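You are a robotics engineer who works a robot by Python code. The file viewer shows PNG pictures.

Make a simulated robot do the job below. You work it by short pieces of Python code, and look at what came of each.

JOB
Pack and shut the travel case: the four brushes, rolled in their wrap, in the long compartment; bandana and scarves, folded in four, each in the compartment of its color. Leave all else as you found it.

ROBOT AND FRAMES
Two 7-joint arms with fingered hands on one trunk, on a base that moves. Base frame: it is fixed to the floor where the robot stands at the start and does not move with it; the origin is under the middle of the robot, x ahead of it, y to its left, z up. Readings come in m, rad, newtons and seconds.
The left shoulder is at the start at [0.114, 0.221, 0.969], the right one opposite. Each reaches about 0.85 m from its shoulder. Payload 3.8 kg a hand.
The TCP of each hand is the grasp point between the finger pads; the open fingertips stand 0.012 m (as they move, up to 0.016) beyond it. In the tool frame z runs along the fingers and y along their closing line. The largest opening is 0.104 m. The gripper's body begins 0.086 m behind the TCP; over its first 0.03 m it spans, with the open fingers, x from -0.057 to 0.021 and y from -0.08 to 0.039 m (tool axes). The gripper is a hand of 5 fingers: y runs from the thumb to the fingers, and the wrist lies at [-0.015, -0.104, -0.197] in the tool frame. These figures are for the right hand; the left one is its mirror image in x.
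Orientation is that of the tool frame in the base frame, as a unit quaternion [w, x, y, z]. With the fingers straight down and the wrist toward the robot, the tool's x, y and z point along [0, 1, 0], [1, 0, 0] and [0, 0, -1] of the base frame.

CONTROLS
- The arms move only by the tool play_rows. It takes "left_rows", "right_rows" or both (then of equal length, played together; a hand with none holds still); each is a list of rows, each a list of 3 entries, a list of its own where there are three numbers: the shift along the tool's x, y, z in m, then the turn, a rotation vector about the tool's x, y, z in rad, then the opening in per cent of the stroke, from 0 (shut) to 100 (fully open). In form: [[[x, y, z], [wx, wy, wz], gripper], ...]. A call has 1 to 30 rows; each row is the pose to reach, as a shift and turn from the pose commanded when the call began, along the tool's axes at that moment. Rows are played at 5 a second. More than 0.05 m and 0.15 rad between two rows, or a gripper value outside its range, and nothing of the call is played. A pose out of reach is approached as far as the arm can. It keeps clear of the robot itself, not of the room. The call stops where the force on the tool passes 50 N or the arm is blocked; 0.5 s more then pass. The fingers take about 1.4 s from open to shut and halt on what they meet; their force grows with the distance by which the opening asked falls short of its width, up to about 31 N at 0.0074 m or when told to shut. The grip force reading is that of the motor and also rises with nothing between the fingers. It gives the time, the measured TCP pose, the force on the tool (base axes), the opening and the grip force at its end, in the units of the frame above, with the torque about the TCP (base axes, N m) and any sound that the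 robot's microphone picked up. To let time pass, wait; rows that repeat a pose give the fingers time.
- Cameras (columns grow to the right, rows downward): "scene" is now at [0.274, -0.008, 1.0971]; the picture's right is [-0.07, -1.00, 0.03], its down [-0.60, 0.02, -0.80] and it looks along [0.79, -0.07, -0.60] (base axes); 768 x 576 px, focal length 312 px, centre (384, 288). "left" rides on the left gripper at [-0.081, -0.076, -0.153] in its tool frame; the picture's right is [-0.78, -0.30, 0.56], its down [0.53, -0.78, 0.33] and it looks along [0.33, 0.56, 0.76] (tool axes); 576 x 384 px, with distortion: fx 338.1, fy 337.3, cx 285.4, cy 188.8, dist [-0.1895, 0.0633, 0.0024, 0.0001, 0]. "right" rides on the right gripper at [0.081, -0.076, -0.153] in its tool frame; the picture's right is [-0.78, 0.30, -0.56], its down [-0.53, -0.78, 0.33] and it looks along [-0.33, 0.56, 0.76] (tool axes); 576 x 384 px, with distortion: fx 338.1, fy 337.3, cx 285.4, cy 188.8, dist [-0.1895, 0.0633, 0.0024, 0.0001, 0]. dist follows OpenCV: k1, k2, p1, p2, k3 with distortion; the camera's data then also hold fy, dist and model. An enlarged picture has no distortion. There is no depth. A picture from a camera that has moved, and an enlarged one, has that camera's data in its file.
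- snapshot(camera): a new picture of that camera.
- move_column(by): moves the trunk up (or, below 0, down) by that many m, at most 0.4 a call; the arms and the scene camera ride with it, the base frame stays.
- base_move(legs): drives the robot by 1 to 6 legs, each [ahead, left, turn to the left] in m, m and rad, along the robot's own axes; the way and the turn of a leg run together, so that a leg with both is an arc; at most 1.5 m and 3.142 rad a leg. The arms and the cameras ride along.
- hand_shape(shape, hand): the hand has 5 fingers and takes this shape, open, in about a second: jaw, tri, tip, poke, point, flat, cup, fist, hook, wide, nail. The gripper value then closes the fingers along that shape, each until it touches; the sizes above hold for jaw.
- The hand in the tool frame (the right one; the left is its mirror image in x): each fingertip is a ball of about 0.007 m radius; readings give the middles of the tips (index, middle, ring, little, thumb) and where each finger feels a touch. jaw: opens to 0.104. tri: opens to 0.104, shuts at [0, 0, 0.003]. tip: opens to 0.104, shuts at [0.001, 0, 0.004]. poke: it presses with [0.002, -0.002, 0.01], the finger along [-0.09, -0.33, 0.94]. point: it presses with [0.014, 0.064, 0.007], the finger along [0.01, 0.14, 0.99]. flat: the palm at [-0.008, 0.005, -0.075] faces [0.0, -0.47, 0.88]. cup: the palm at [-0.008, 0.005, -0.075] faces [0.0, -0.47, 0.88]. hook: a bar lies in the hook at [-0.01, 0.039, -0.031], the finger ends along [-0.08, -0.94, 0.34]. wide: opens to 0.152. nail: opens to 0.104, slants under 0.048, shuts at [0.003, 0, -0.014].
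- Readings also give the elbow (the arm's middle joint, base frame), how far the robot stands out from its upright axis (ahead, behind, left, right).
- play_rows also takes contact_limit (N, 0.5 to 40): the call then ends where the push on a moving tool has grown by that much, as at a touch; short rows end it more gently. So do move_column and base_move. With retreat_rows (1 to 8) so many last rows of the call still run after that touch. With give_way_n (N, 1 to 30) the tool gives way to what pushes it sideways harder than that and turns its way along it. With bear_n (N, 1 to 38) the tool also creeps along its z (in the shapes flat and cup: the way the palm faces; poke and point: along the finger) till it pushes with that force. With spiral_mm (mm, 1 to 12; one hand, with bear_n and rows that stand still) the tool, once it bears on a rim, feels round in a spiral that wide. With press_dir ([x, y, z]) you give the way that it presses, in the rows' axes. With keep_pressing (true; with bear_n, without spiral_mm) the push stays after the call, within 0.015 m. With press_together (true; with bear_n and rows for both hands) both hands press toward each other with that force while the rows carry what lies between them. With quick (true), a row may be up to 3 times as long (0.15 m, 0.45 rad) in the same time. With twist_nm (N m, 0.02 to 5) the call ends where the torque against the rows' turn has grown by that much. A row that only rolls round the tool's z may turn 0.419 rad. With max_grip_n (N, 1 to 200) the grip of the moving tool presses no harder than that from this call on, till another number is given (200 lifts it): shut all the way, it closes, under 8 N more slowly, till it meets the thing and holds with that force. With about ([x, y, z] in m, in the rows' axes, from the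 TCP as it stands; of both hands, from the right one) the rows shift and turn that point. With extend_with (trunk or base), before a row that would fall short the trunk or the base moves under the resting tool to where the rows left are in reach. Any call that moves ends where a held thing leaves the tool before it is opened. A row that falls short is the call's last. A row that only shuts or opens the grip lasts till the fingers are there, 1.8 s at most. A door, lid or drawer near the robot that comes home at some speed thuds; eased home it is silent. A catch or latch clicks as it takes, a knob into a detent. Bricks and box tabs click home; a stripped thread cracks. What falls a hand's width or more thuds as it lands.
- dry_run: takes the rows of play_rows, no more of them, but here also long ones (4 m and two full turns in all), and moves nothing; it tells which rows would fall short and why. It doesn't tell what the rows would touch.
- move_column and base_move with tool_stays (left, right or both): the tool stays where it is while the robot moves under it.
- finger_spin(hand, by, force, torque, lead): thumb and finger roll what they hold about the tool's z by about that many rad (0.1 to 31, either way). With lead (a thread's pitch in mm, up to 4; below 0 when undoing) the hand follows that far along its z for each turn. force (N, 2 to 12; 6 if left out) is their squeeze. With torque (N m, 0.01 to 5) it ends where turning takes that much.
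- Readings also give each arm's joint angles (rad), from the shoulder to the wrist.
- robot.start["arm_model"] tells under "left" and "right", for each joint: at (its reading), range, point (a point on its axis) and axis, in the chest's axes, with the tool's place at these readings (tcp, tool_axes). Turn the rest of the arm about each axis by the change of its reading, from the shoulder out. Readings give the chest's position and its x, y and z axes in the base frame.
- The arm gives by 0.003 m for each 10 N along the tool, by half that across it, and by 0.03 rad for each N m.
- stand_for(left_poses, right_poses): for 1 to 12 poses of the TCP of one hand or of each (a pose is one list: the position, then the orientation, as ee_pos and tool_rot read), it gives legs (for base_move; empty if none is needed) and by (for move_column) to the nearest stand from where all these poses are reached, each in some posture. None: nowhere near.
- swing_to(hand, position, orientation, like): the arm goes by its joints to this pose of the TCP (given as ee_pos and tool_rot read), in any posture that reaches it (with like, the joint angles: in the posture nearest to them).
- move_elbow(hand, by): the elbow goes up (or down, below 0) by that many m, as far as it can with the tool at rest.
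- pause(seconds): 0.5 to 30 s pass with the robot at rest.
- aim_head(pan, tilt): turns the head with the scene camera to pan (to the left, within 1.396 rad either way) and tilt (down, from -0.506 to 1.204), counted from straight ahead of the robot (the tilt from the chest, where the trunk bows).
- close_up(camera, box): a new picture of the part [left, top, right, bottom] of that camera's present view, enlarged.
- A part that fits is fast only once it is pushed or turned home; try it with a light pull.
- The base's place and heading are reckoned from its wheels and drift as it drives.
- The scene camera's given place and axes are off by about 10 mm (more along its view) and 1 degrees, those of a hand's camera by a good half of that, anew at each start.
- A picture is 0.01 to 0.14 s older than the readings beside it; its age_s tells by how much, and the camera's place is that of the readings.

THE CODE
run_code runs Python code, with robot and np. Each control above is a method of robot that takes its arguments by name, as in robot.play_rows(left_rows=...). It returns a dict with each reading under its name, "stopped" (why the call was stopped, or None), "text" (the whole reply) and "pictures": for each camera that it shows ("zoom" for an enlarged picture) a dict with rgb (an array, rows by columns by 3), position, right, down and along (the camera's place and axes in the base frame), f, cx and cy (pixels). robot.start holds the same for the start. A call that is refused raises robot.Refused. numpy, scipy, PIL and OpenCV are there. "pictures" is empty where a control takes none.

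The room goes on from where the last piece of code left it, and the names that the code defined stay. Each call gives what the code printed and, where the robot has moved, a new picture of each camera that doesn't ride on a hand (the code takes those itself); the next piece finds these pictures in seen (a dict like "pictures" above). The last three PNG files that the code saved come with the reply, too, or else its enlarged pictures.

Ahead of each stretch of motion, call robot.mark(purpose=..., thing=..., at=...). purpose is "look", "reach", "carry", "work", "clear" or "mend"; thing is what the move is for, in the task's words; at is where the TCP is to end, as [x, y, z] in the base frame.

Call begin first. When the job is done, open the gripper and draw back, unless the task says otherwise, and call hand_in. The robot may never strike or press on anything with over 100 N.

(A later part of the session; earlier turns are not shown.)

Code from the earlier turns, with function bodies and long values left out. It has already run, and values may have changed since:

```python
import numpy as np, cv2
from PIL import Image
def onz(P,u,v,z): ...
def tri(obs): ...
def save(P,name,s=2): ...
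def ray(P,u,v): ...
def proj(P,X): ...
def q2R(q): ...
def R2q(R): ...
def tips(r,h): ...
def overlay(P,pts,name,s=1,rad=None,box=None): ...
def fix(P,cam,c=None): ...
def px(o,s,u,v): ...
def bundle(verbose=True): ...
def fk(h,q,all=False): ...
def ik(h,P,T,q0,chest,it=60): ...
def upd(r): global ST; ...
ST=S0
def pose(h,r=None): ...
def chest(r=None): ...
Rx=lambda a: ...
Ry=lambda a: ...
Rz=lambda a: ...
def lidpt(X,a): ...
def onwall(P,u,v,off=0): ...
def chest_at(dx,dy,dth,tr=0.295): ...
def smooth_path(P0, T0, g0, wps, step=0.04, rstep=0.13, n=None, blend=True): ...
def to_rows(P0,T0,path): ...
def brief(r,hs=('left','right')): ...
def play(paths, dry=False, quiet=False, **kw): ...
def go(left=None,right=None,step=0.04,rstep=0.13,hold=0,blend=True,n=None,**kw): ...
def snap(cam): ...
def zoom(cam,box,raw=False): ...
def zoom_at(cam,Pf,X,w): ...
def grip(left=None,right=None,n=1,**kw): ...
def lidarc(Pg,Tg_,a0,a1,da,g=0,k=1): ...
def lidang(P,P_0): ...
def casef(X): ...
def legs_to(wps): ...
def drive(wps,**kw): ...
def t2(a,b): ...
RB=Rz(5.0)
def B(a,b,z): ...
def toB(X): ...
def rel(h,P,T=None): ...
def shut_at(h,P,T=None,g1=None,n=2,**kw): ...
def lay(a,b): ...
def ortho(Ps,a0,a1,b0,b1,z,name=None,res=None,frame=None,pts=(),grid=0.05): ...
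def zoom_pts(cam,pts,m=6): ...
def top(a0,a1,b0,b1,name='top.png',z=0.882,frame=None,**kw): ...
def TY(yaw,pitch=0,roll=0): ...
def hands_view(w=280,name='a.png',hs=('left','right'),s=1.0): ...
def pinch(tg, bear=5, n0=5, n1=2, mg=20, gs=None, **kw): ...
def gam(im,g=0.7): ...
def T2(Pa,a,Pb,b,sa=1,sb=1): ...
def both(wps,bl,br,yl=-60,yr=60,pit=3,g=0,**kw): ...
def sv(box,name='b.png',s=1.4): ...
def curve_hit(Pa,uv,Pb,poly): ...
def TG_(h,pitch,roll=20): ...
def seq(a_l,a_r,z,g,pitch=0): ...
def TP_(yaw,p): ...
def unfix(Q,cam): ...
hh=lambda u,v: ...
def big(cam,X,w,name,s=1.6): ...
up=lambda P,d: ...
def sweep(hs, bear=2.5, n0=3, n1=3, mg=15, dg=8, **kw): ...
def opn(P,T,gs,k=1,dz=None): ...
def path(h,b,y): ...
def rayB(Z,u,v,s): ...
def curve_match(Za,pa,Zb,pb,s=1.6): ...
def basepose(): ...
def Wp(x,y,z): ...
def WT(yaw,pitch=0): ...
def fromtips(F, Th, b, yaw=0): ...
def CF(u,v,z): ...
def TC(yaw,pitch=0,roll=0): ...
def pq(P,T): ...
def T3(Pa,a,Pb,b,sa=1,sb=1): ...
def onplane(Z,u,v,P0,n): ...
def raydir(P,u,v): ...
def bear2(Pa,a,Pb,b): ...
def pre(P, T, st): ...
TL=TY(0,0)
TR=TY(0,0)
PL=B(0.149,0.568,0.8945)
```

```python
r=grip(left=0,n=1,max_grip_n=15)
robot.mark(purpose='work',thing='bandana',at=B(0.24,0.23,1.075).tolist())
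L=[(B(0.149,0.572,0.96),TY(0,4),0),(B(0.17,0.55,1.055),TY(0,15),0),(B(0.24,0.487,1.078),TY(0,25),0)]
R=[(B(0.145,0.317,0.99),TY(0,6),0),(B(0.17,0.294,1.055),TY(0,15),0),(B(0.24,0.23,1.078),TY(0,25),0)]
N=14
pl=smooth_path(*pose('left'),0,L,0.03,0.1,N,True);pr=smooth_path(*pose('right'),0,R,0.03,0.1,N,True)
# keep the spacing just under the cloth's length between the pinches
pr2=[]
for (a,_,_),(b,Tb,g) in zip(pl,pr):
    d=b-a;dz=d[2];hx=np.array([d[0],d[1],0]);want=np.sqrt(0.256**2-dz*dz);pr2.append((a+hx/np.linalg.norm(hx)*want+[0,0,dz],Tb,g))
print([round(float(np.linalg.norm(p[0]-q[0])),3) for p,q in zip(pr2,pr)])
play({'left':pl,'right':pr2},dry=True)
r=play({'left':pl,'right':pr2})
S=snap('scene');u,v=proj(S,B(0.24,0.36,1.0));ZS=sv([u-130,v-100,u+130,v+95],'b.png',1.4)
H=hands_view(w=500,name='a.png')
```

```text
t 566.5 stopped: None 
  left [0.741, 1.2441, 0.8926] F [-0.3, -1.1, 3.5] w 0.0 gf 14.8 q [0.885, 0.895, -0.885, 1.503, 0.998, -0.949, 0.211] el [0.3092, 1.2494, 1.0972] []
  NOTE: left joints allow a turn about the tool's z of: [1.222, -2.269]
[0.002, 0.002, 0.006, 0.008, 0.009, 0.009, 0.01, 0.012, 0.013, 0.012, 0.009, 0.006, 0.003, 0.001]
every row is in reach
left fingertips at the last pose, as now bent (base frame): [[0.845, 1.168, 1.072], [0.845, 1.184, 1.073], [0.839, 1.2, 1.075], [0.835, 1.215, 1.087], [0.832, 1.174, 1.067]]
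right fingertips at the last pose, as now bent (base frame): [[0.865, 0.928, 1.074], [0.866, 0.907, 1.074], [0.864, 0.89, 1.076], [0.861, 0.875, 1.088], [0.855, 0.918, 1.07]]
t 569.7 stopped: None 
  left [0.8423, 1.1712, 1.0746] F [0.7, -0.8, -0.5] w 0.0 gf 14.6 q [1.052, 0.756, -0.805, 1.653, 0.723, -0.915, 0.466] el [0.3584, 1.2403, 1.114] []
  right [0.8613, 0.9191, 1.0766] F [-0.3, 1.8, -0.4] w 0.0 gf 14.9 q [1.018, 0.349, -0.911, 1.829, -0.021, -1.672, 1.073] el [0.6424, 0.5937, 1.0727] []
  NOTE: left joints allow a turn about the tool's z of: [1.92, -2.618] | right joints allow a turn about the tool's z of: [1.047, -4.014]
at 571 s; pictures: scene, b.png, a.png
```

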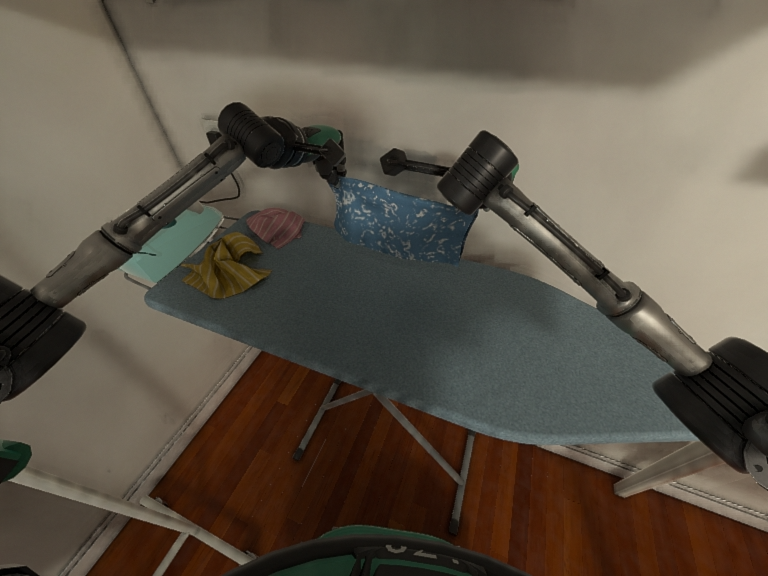

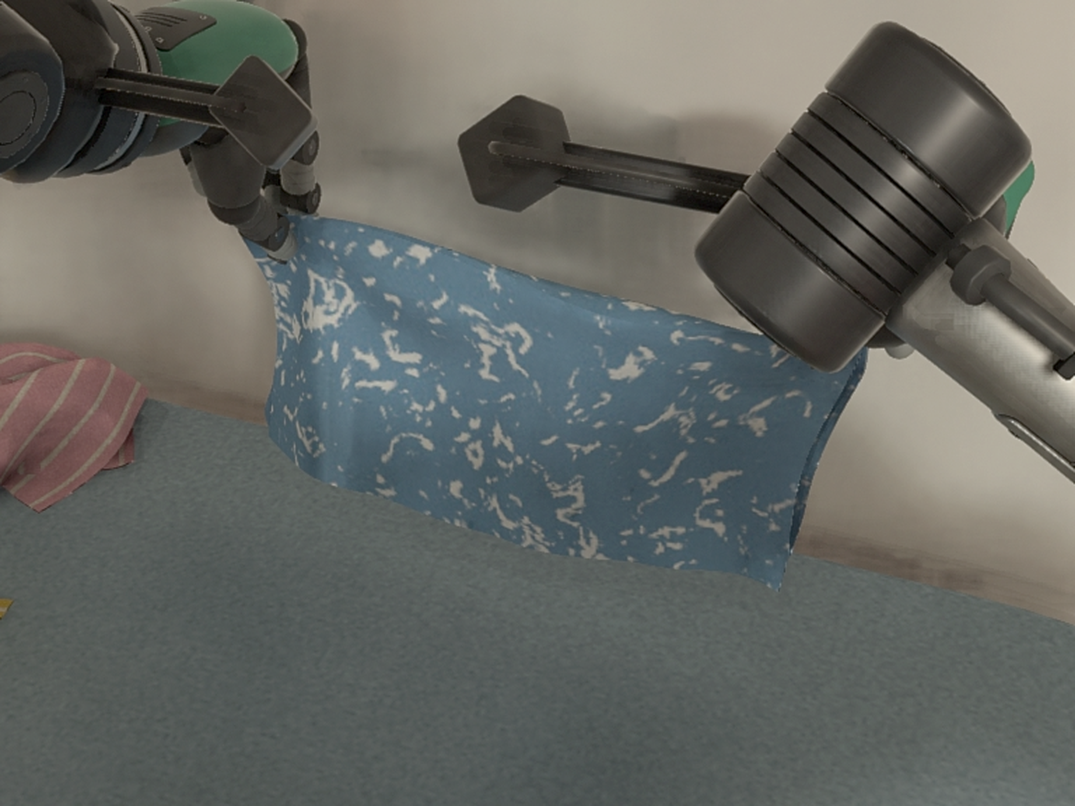

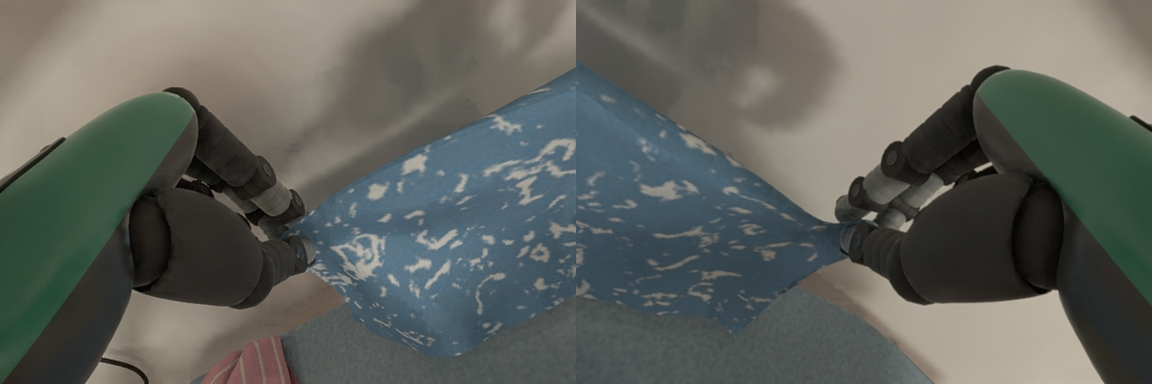

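```python
robot.mark(purpose='work',thing='bandana',at=B(0.078,0.232,0.903).tolist())
arc=[(0.248,1.048,25),(0.205,1.005,28),(0.14,0.945,32),(0.078,0.902,35)]
L=[(B(a,0.487,z),TY(0,p),0) for a,z,p in arc];R=[(B(a,0.232,z),TY(0,p),0) for a,z,p in arc]
go(left=L,right=R,step=0.02,dry=True)
r=go(left=L,right=R,step=0.018)
Z=top(-0.08,0.37,0.1,0.65)
H=hands_view(w=500,name='a.png')
```

```text
every row is in reach
left fingertips at the last pose, as now bent (base frame): [[0.682, 1.155, 0.9], [0.682, 1.171, 0.901], [0.676, 1.187, 0.902], [0.669, 1.202, 0.913], [0.671, 1.161, 0.893]]
right fingertips at the last pose, as now bent (base frame): [[0.705, 0.914, 0.9], [0.706, 0.893, 0.899], [0.704, 0.875, 0.901], [0.699, 0.861, 0.912], [0.696, 0.904, 0.894]]
t 574.4 stopped: None 
  left [0.6755, 1.1578, 0.904] F [0.6, -2.9, 0.9] w 0.0 gf 15.3 q [-0.03, 1.016, -0.391, 2.093, -0.168, -0.422, 1.089] el [0.1589, 1.2261, 1.0588] []
  right [0.6989, 0.9028, 0.9003] F [-0.6, 2.9, 0.8] w 0.0 gf 14.9 q [0.618, 0.421, -1.381, 2.025, -0.653, -1.744, 1.501] el [0.5597, 0.5463, 0.9872] []
  NOTE: left joints allow a turn about the tool's z of: [0.524, -2.269] | right joints allow a turn about the tool's z of: [1.222, -5.585]
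at 575 s; pictures: scene, top.png, a.png
```

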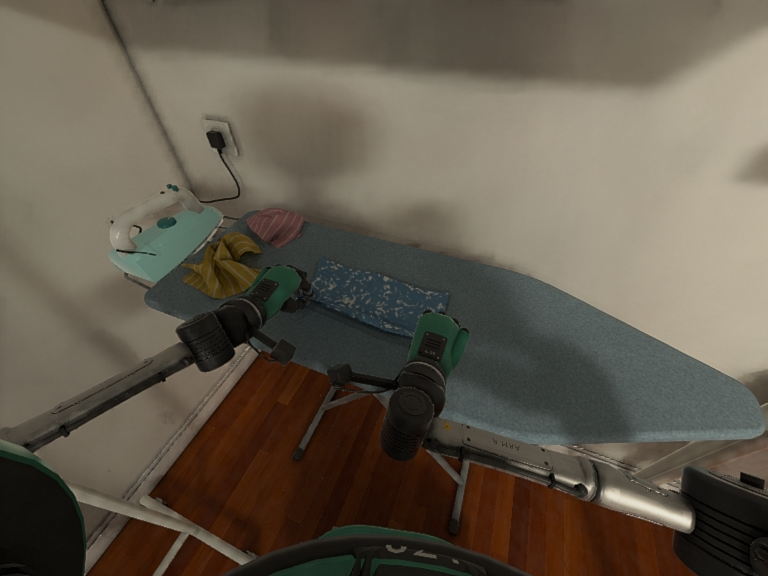

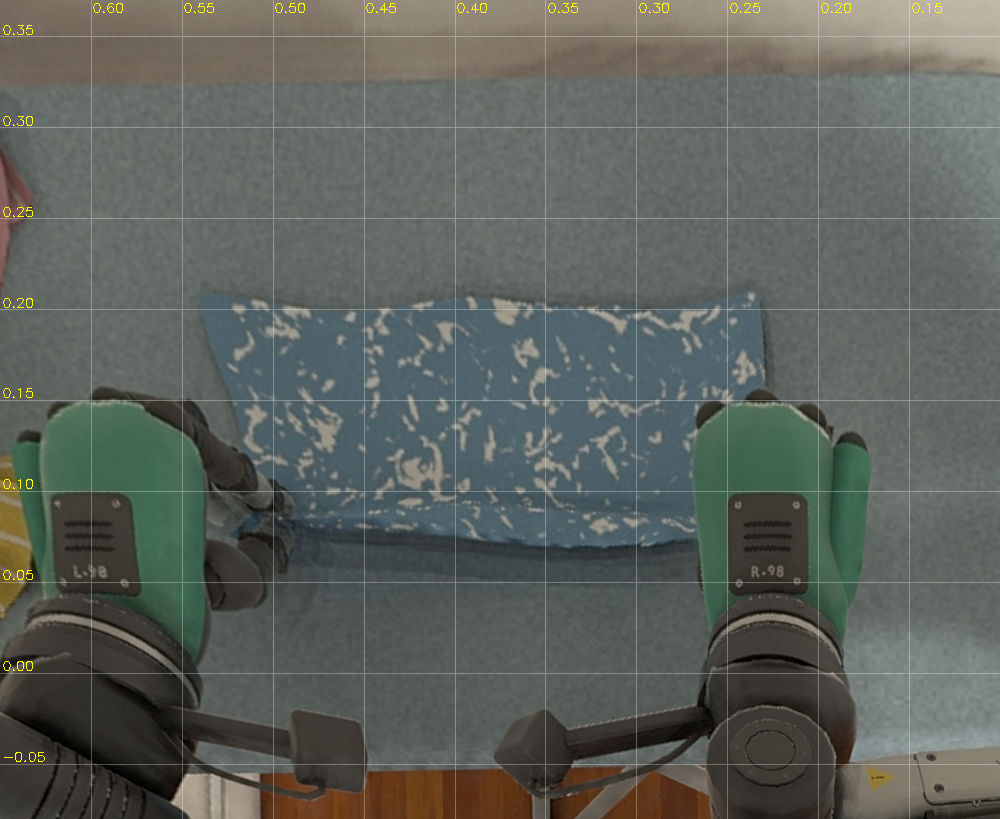

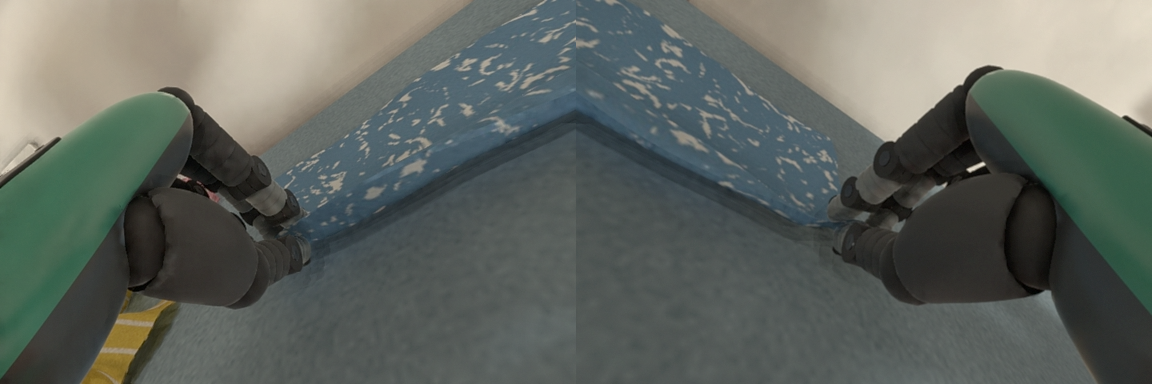

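```python
robot.mark(purpose='clear',thing='bandana',at=B(0.08,0.232,0.98).tolist())
w=[(0.077,0.903,35,6),(0.074,0.905,34,14),(0.069,0.908,33,22),(0.062,0.912,31,27),(0.056,0.92,29,30),(0.054,0.935,26,32),(0.058,0.955,22,35),(0.066,0.972,18,38),(0.072,0.98,16,40)]
r=play({h:[(B(a,b,z),TY(0,p),g) for a,z,p,g in w] for h,b in(('left',0.487),('right',0.232))})
Z=top(-0.08,0.37,0.1,0.65)
H=hands_view(w=420,name='a.png')
```

```text
t 576.9 stopped: None 
  left [0.6743, 1.1575, 0.9778] F [-0.7, -0.4, -0.2] w 0.0403 gf 0.0 q [0.499, 1.187, -0.586, 2.183, 0.682, -0.888, 0.686] el [0.211, 1.2685, 1.1191] []
  right [0.6973, 0.9034, 0.9818] F [0.2, 0.1, -0.7] w 0.0414 gf 0.2 q [0.693, 0.312, -1.056, 2.173, -0.216, -1.953, 1.192] el [0.5786, 0.5833, 0.9951] []
  NOTE: left joints allow a turn about the tool's z of: [3.491, -1.396] | right joints allow a turn about the tool's z of: [0.524, -4.712]
at 577 s; pictures: scene, top.png, a.png
```

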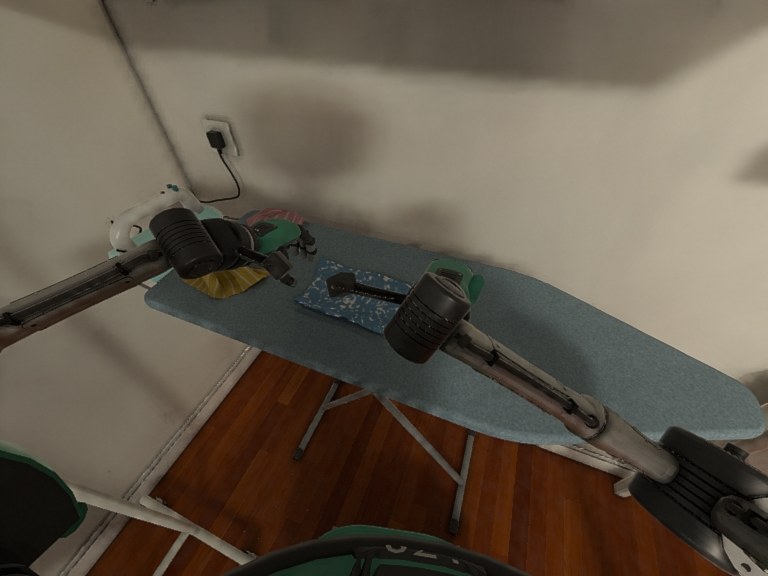

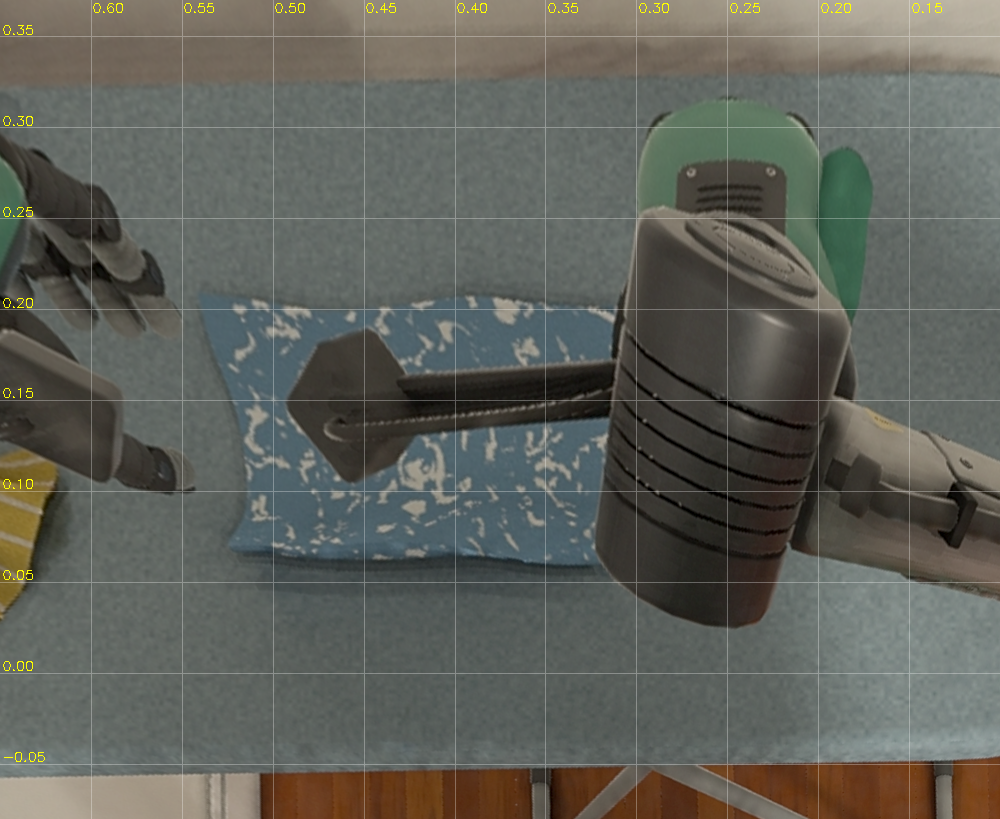

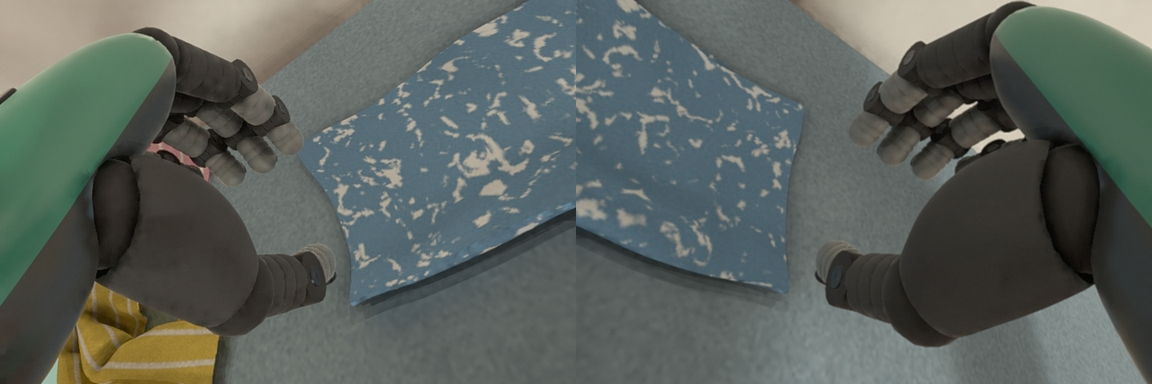

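```python
ZL=big('left',B(0.14,0.50,0.885),200,'a.png',1.8)
ZR=big('right',B(0.14,0.25,0.885),200,'b.png',1.8)
PLf=snap('left');PRf=snap('right')
ortho([PLf],-0.0,0.28,0.3,0.58,0.884,'l.png',res=0.0005);ortho([PRf],-0.0,0.28,0.18,0.46,0.884,'r.png',res=0.0005)
Image.fromarray(np.hstack([np.array(Image.open('l.png')),np.array(Image.open('r.png'))[:np.array(Image.open('l.png')).shape[0]]])).save('c.png')
import os
for f in('l.png','r.png'): os.remove(f)
Image.open('a.png').save('a.png');Image.open('b.png').save('b.png');Image.open('c.png').save('c.png')
```

```text
at 577 s; pictures: a.png, b.png, c.png
```

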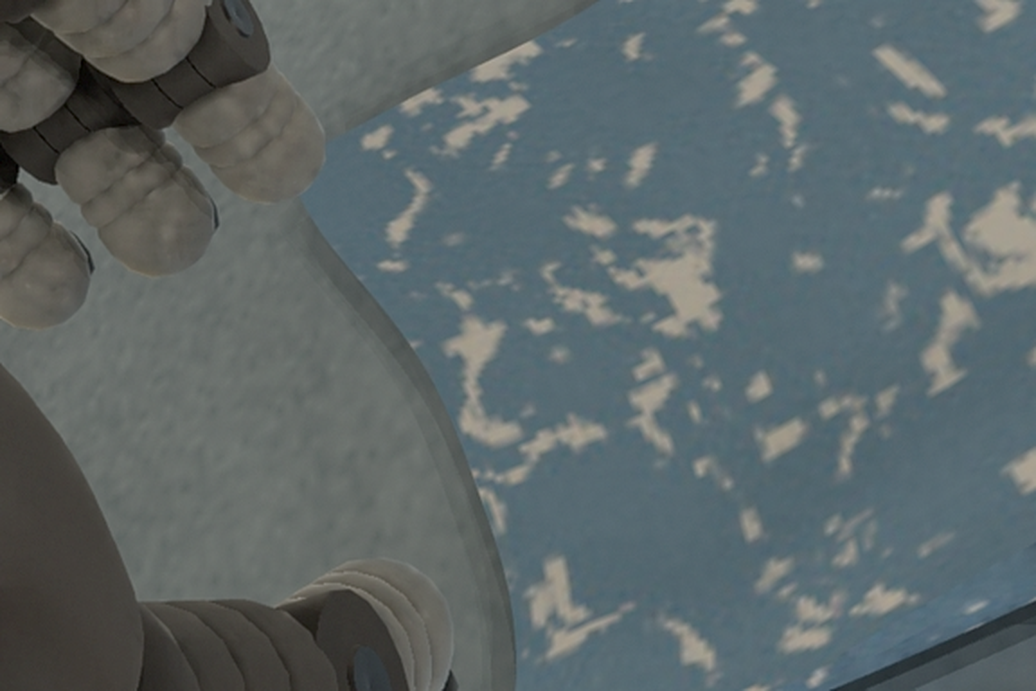

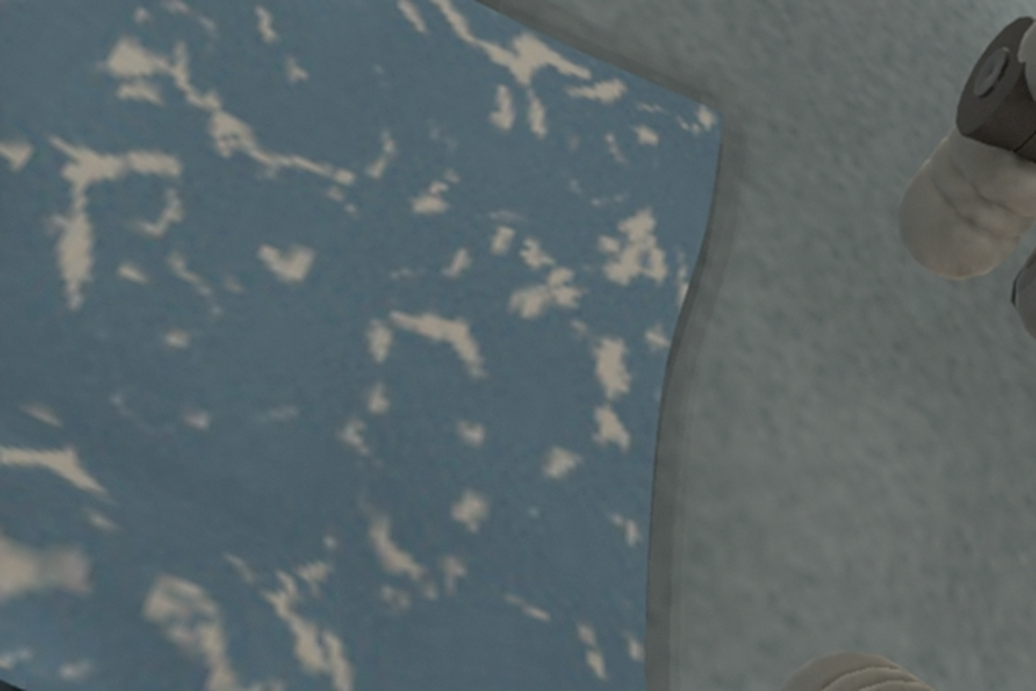

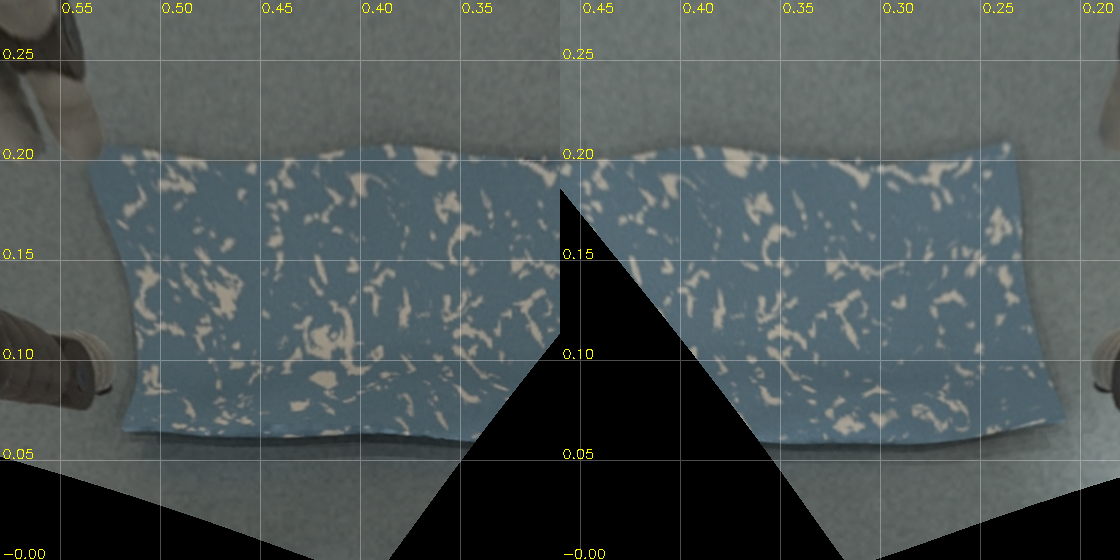

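```python
TR=TY(93,0);PR=B(0.127,0.375,0.899)
robot.mark(purpose='reach',thing='bandana',at=PR.tolist())
R=[(B(0.12,0.33,0.965),TY(70,4),66),(up(PR,0.03),TR,72),(PR,TR,72)]
L=[(B(0.13,0.585,1.01),TY(0,10),40)]
go(left=L,right=R,step=0.03,dry=True)
r=go(left=L,right=R,step=0.03,rstep=0.14)
print([toB(t).round(4) for t in tips(ST,'right')])
Z=top(-0.08,0.37,0.1,0.65)
H=hands_view(w=420,name='a.png')
```

```text
every row is in reach
left fingertips at the last pose, as now bent (base frame): [[0.751, 1.258, 1.012], [0.75, 1.275, 1.012], [0.749, 1.292, 1.016], [0.746, 1.307, 1.028], [0.695, 1.259, 1.002]]
right fingertips at the last pose, as now bent (base frame): [[0.728, 1.078, 0.895], [0.744, 1.081, 0.895], [0.761, 1.083, 0.899], [0.776, 1.087, 0.911], [0.742, 1.024, 0.896]]
t 580.2 stopped: None 
  left [0.7239, 1.2609, 1.0116] F [-0.9, -0.2, -0.8] w 0.0403 gf 0.0 q [0.792, 1.059, -0.6, 1.754, 1.063, -1.002, 0.209] el [0.2613, 1.2671, 1.1159] []
  right [0.7351, 1.0523, 0.8986] F [-0.9, 0.1, 0.9] w 0.0746 gf 0.1 q [1.005, 0.134, -0.974, 1.237, 1.124, -1.178, -0.546] el [0.6241, 0.6527, 1.0603] []
  NOTE: left joints allow a turn about the tool's z of: [2.094, -2.967] | right joints allow a turn about the tool's z of: [2.094, -0.698]
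[array([0.1171, 0.4213, 0.895 ]), array([0.135 , 0.4218, 0.8954]), array([0.1509, 0.4228, 0.8981]), array([0.166 , 0.4208, 0.9125]), array([0.1265, 0.3303, 0.8964])]
at 580 s; pictures: scene, top.png, a.png
```

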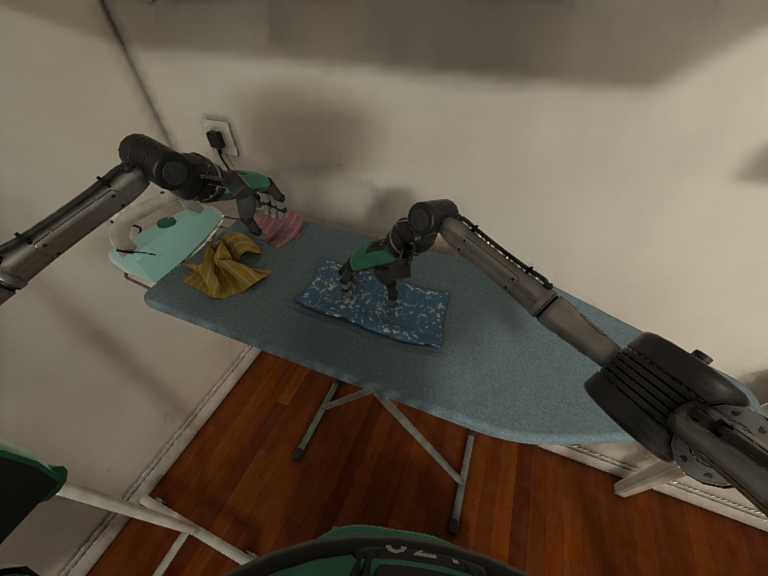

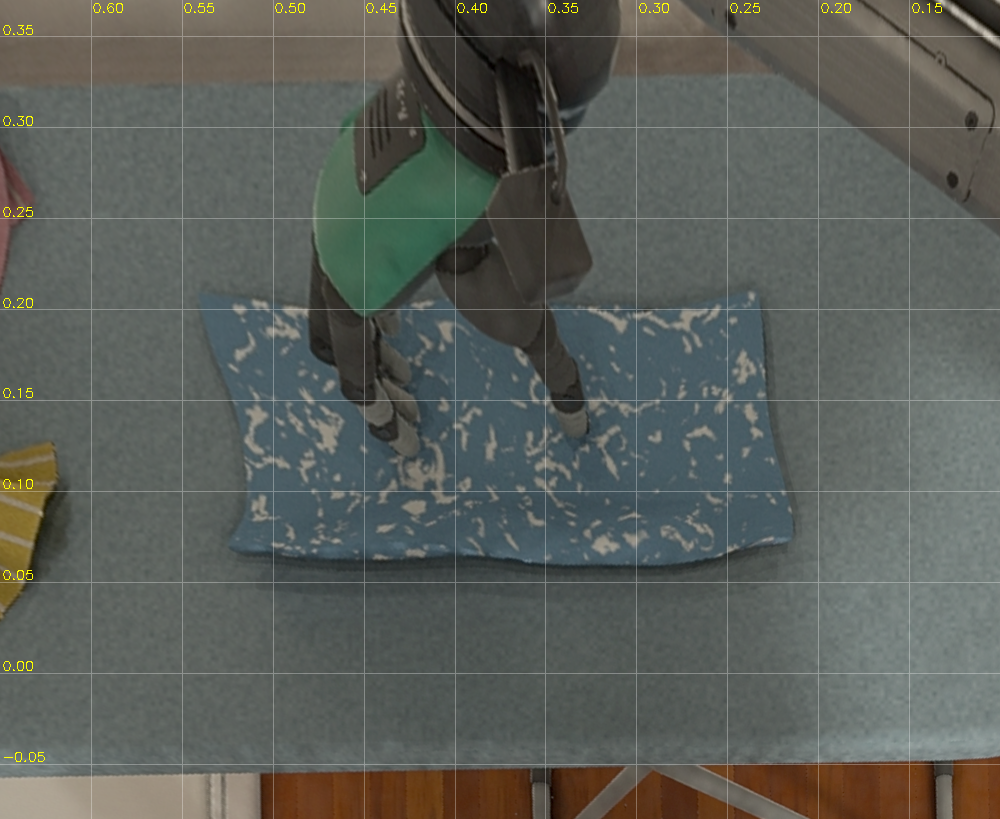

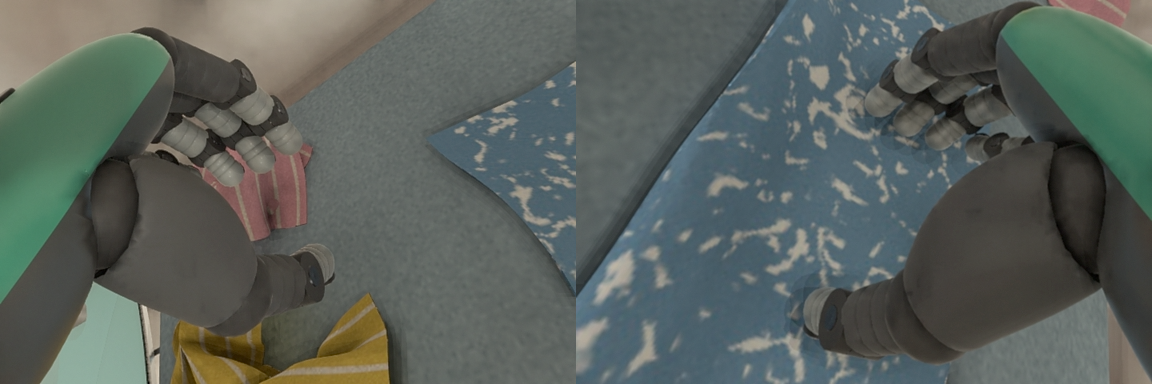

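```python
r=pinch({'right':None},bear=3.5,n0=6,n1=4,mg=15)
print([toB(t).round(4) for t in tips(ST,'right')])
Z=top(-0.08,0.37,0.1,0.65)
H=hands_view(w=420,name='a.png')
```

```text
t 583.0 stopped: None 
  right [0.7361, 1.0516, 0.8927] F [-0.1, -0.5, 2.9] w 0.0452 gf 0.0 q [0.997, 0.131, -0.976, 1.225, 1.122, -1.164, -0.557] el [0.6206, 0.6557, 1.058] []
  NOTE: right joints allow a turn about the tool's z of: [2.094, -0.698]
[array([0.1187, 0.4019, 0.8893]), array([0.1358, 0.4052, 0.889 ]), array([0.1524, 0.4012, 0.8922]), array([0.167 , 0.4199, 0.9067]), array([0.1279, 0.3425, 0.8898])]
at 586 s; pictures: scene, top.png, a.png
```

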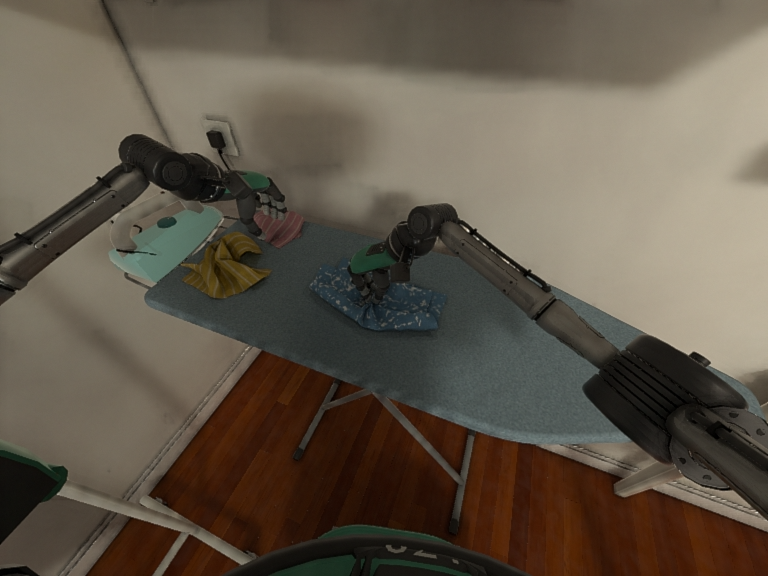

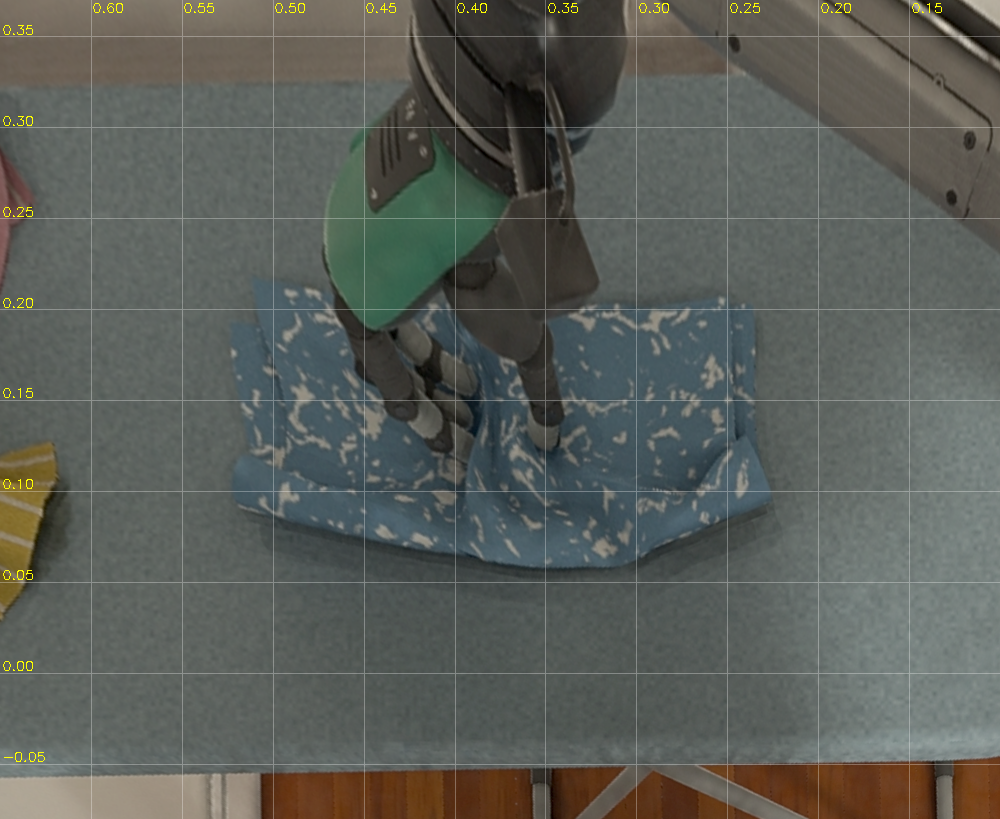

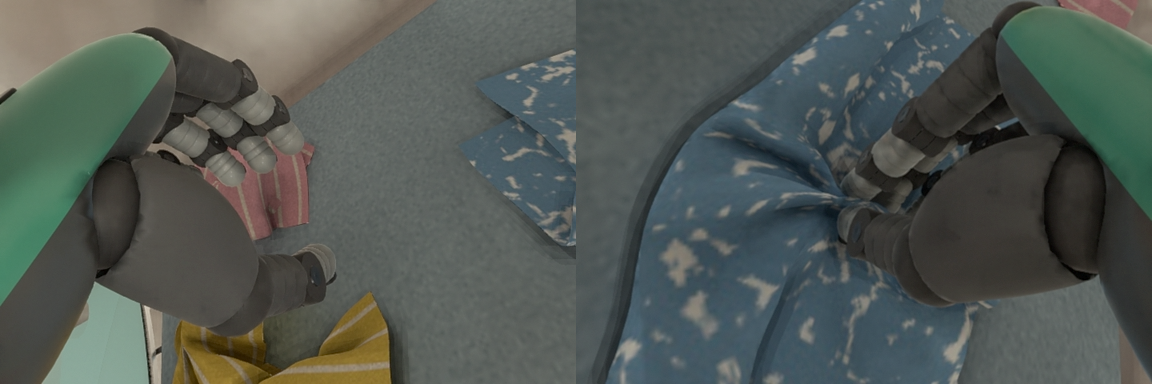

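```python
robot.mark(purpose='mend',thing='bandana',at=B(0.127,0.375,0.93).tolist())
P,T=pose('right')
pa=[(P,T,g) for g in (6,15,25,35,45,55,65,74,80,80)]+[(up(P,z),T,80) for z in (0.006,0.018,0.035,0.05)]
r=play({'right':pa})
Z=top(-0.08,0.37,0.1,0.65)
H=hands_view(w=420,name='a.png')
```

```text
t 592.5 stopped: None 
  right [0.7362, 1.0518, 0.9403] F [-0.3, 0.0, -0.5] w 0.0831 gf 0.1 q [1.052, 0.14, -0.946, 1.292, 1.134, -1.251, -0.492] el [0.6339, 0.654, 1.0726] []
  NOTE: right joints allow a turn about the tool's z of: [2.269, -0.873]
at 592 s; pictures: scene, top.png, a.png
```

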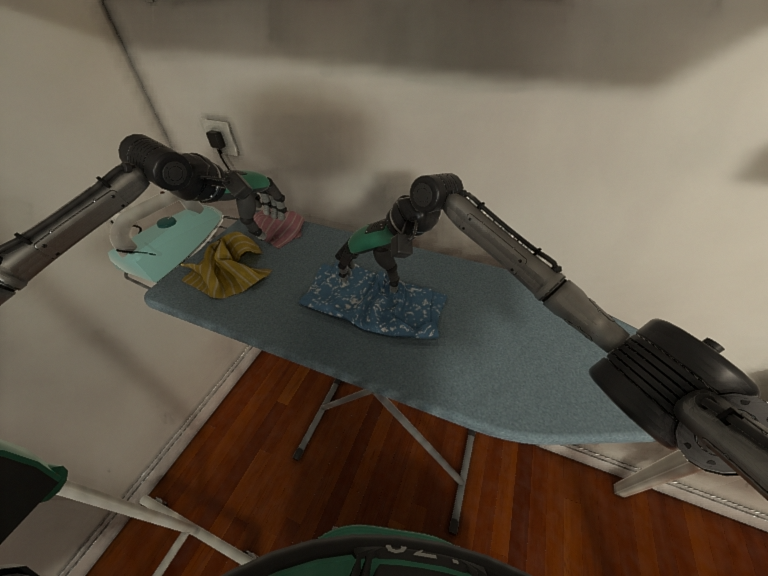

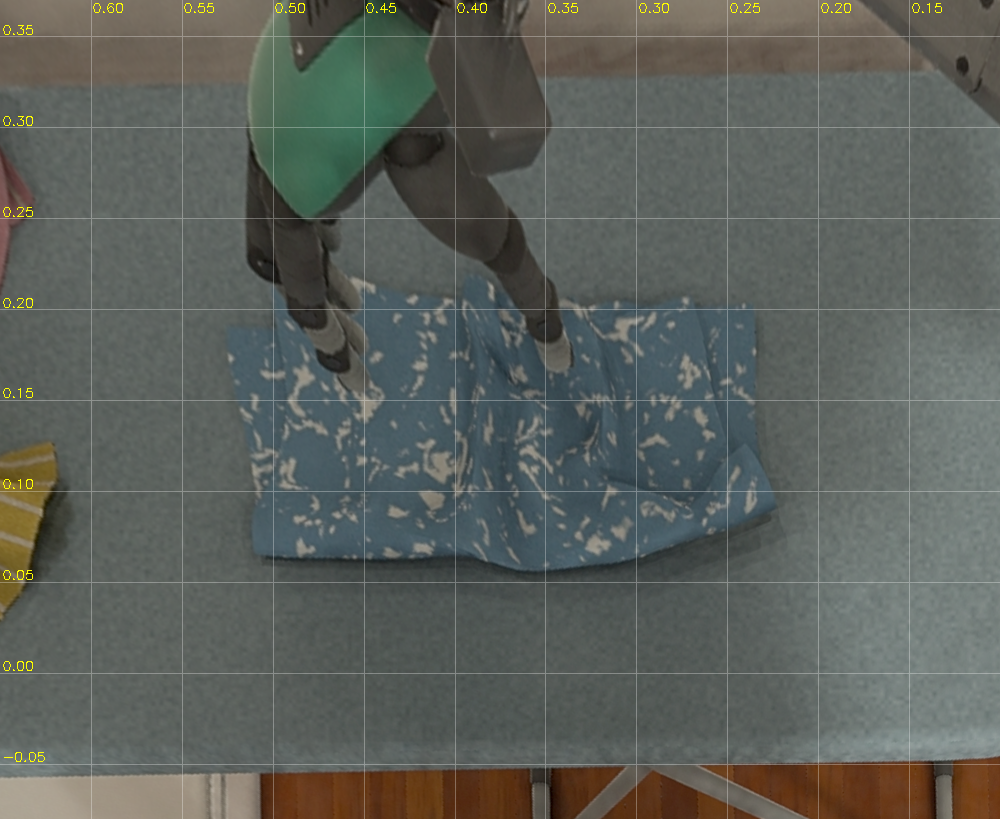

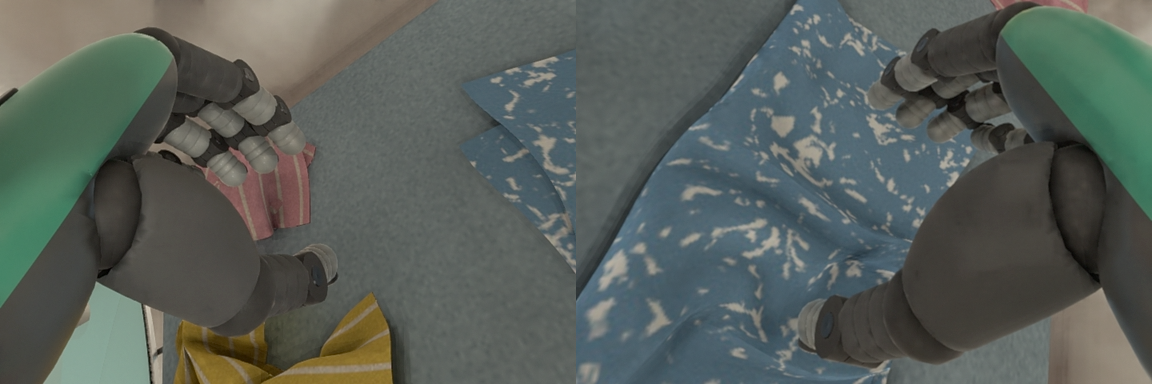

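```python
TL=TY(-8,0);TR=TY(8,0)
PL=B(0.140,0.486,0.897);PR=B(0.143,0.279,0.897)
robot.mark(purpose='mend',thing='bandana',at=B(0.14,0.245,0.893).tolist())
L=[(B(0.138,0.52,0.96),TY(-6,4),62),(up(PL,0.025),TL,62),(PL,TL,62)];R=[(B(0.14,0.295,0.945),TY(25,0),62),(up(PR,0.025),TR,58),(PR,TR,58)]
go(left=L,right=R,step=0.03,dry=True)
r=go(left=L,right=R,step=0.03,rstep=0.14)
print([toB(t).round(4) for t in tips(ST,'left')],[toB(t).round(4) for t in tips(ST,'right')])
H=hands_view(w=420,name='a.png')
```

```text
every row is in reach
left fingertips at the last pose, as now bent (base frame): [[0.767, 1.155, 0.893], [0.768, 1.172, 0.893], [0.77, 1.189, 0.897], [0.772, 1.204, 0.909], [0.711, 1.164, 0.894]]
right fingertips at the last pose, as now bent (base frame): [[0.808, 0.974, 0.894], [0.812, 0.957, 0.894], [0.816, 0.94, 0.897], [0.818, 0.926, 0.912], [0.713, 0.945, 0.895]]
t 595.4 stopped: None 
  left [0.7402, 1.161, 0.8956] F [0.2, 0.9, -0.5] w 0.0642 gf 0.1 q [0.782, 0.806, -0.789, 1.663, 0.906, -1.058, 0.206] el [0.3114, 1.2334, 1.0693] []
  right [0.7629, 0.9571, 0.8973] F [-0.4, -0.3, 0.6] w 0.0609 gf 0.0 q [0.791, 0.26, -0.983, 1.714, 0.169, -1.599, 1.084] el [0.5962, 0.6034, 1.0143] []
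  NOTE: left joints allow a turn about the tool's z of: [1.745, -1.745] | right joints allow a turn about the tool's z of: [0.873, -2.793]
[array([0.1776, 0.473 , 0.8912]), array([0.1795, 0.4897, 0.8917]), array([0.1821, 0.5064, 0.8947]), array([0.1873, 0.5207, 0.9068]), array([0.1005, 0.4903, 0.8931])] [array([0.1806, 0.2907, 0.8938]), array([0.1837, 0.2739, 0.8935]), array([0.1868, 0.2579, 0.897 ]), array([0.1904, 0.2441, 0.9095]), array([0.1076, 0.2739, 0.8943])]
at 595 s; pictures: scene, a.png
```

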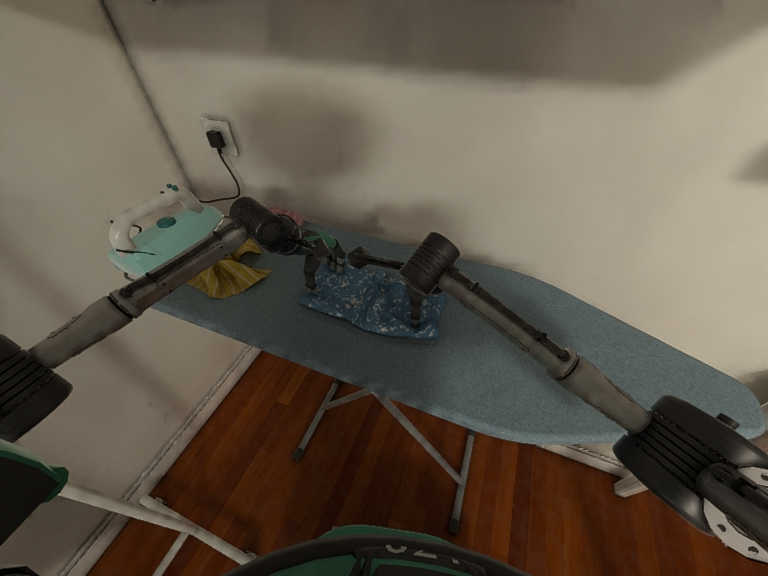

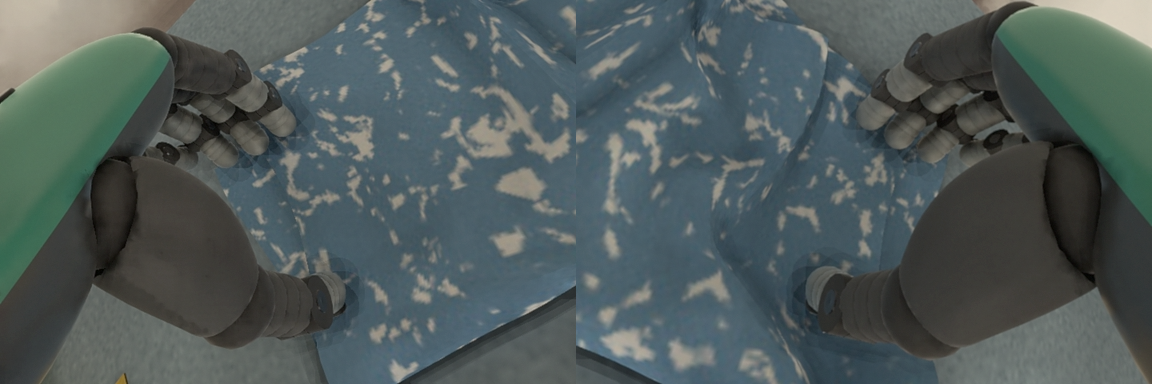

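```python
P1,T1=pose('left');P2,T2_=pose('right')
def drag(P,T,da,db,dyaw,g0,g1,n0=4,n=7):
    out=[(P,T,g0)]*n0
    for i in range(1,n+1):
        t=i/n;out.append((P+RB@np.array([da*t,db*t,0]),Rz(dyaw*t)@T,g0+(g1-g0)*t))
    return out+[out[-1]]
r=play({'left':drag(P1,T1,-0.002,0.022,14,62,62),'right':drag(P2,T2_,-0.005,-0.035,0,58,68)},bear_n=1.8)
r=go(left=[(up(pose('left')[0],0.05),None,62)],right=[(up(pose('right')[0],0.05),None,68)],step=0.02)
Z=top(-0.08,0.37,0.1,0.65)
H=hands_view(w=420,name='a.png')
```

```text
t 598.4 stopped: None 
  left [0.7367, 1.1846, 0.8937] F [-0.3, -0.6, 0.6] w 0.0647 gf 0.0 q [0.744, 0.812, -0.763, 1.695, 0.728, -1.108, 0.485] el [0.3048, 1.2345, 1.0674] []
  right [0.76, 0.9219, 0.8931] F [0.3, 0.7, 3.1] w 0.0725 gf 0.1 q [0.73, 0.363, -0.955, 1.831, 0.176, -1.602, 1.082] el [0.5924, 0.5726, 1.0071] []
  NOTE: left joints allow a turn about the tool's z of: [1.92, -1.571] | right joints allow a turn about the tool's z of: [0.698, -3.665]
t 599.8 stopped: None 
  left [0.7358, 1.1833, 0.9432] F [-0.5, -0.2, -0.8] w 0.0652 gf 0.1 q [0.808, 0.827, -0.724, 1.749, 0.782, -1.218, 0.482] el [0.3116, 1.2376, 1.0765] []
  right [0.7578, 0.9217, 0.9424] F [0.0, 1.2, -0.8] w 0.0725 gf 0.1 q [0.791, 0.34, -0.901, 1.887, 0.227, -1.723, 1.044] el [0.6049, 0.5809, 1.0187] []
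  NOTE: left joints allow a turn about the tool's z of: [2.094, -2.618] | right joints allow a turn about the tool's z of: [0.524, -3.84]
at 600 s; pictures: scene, top.png, a.png
```

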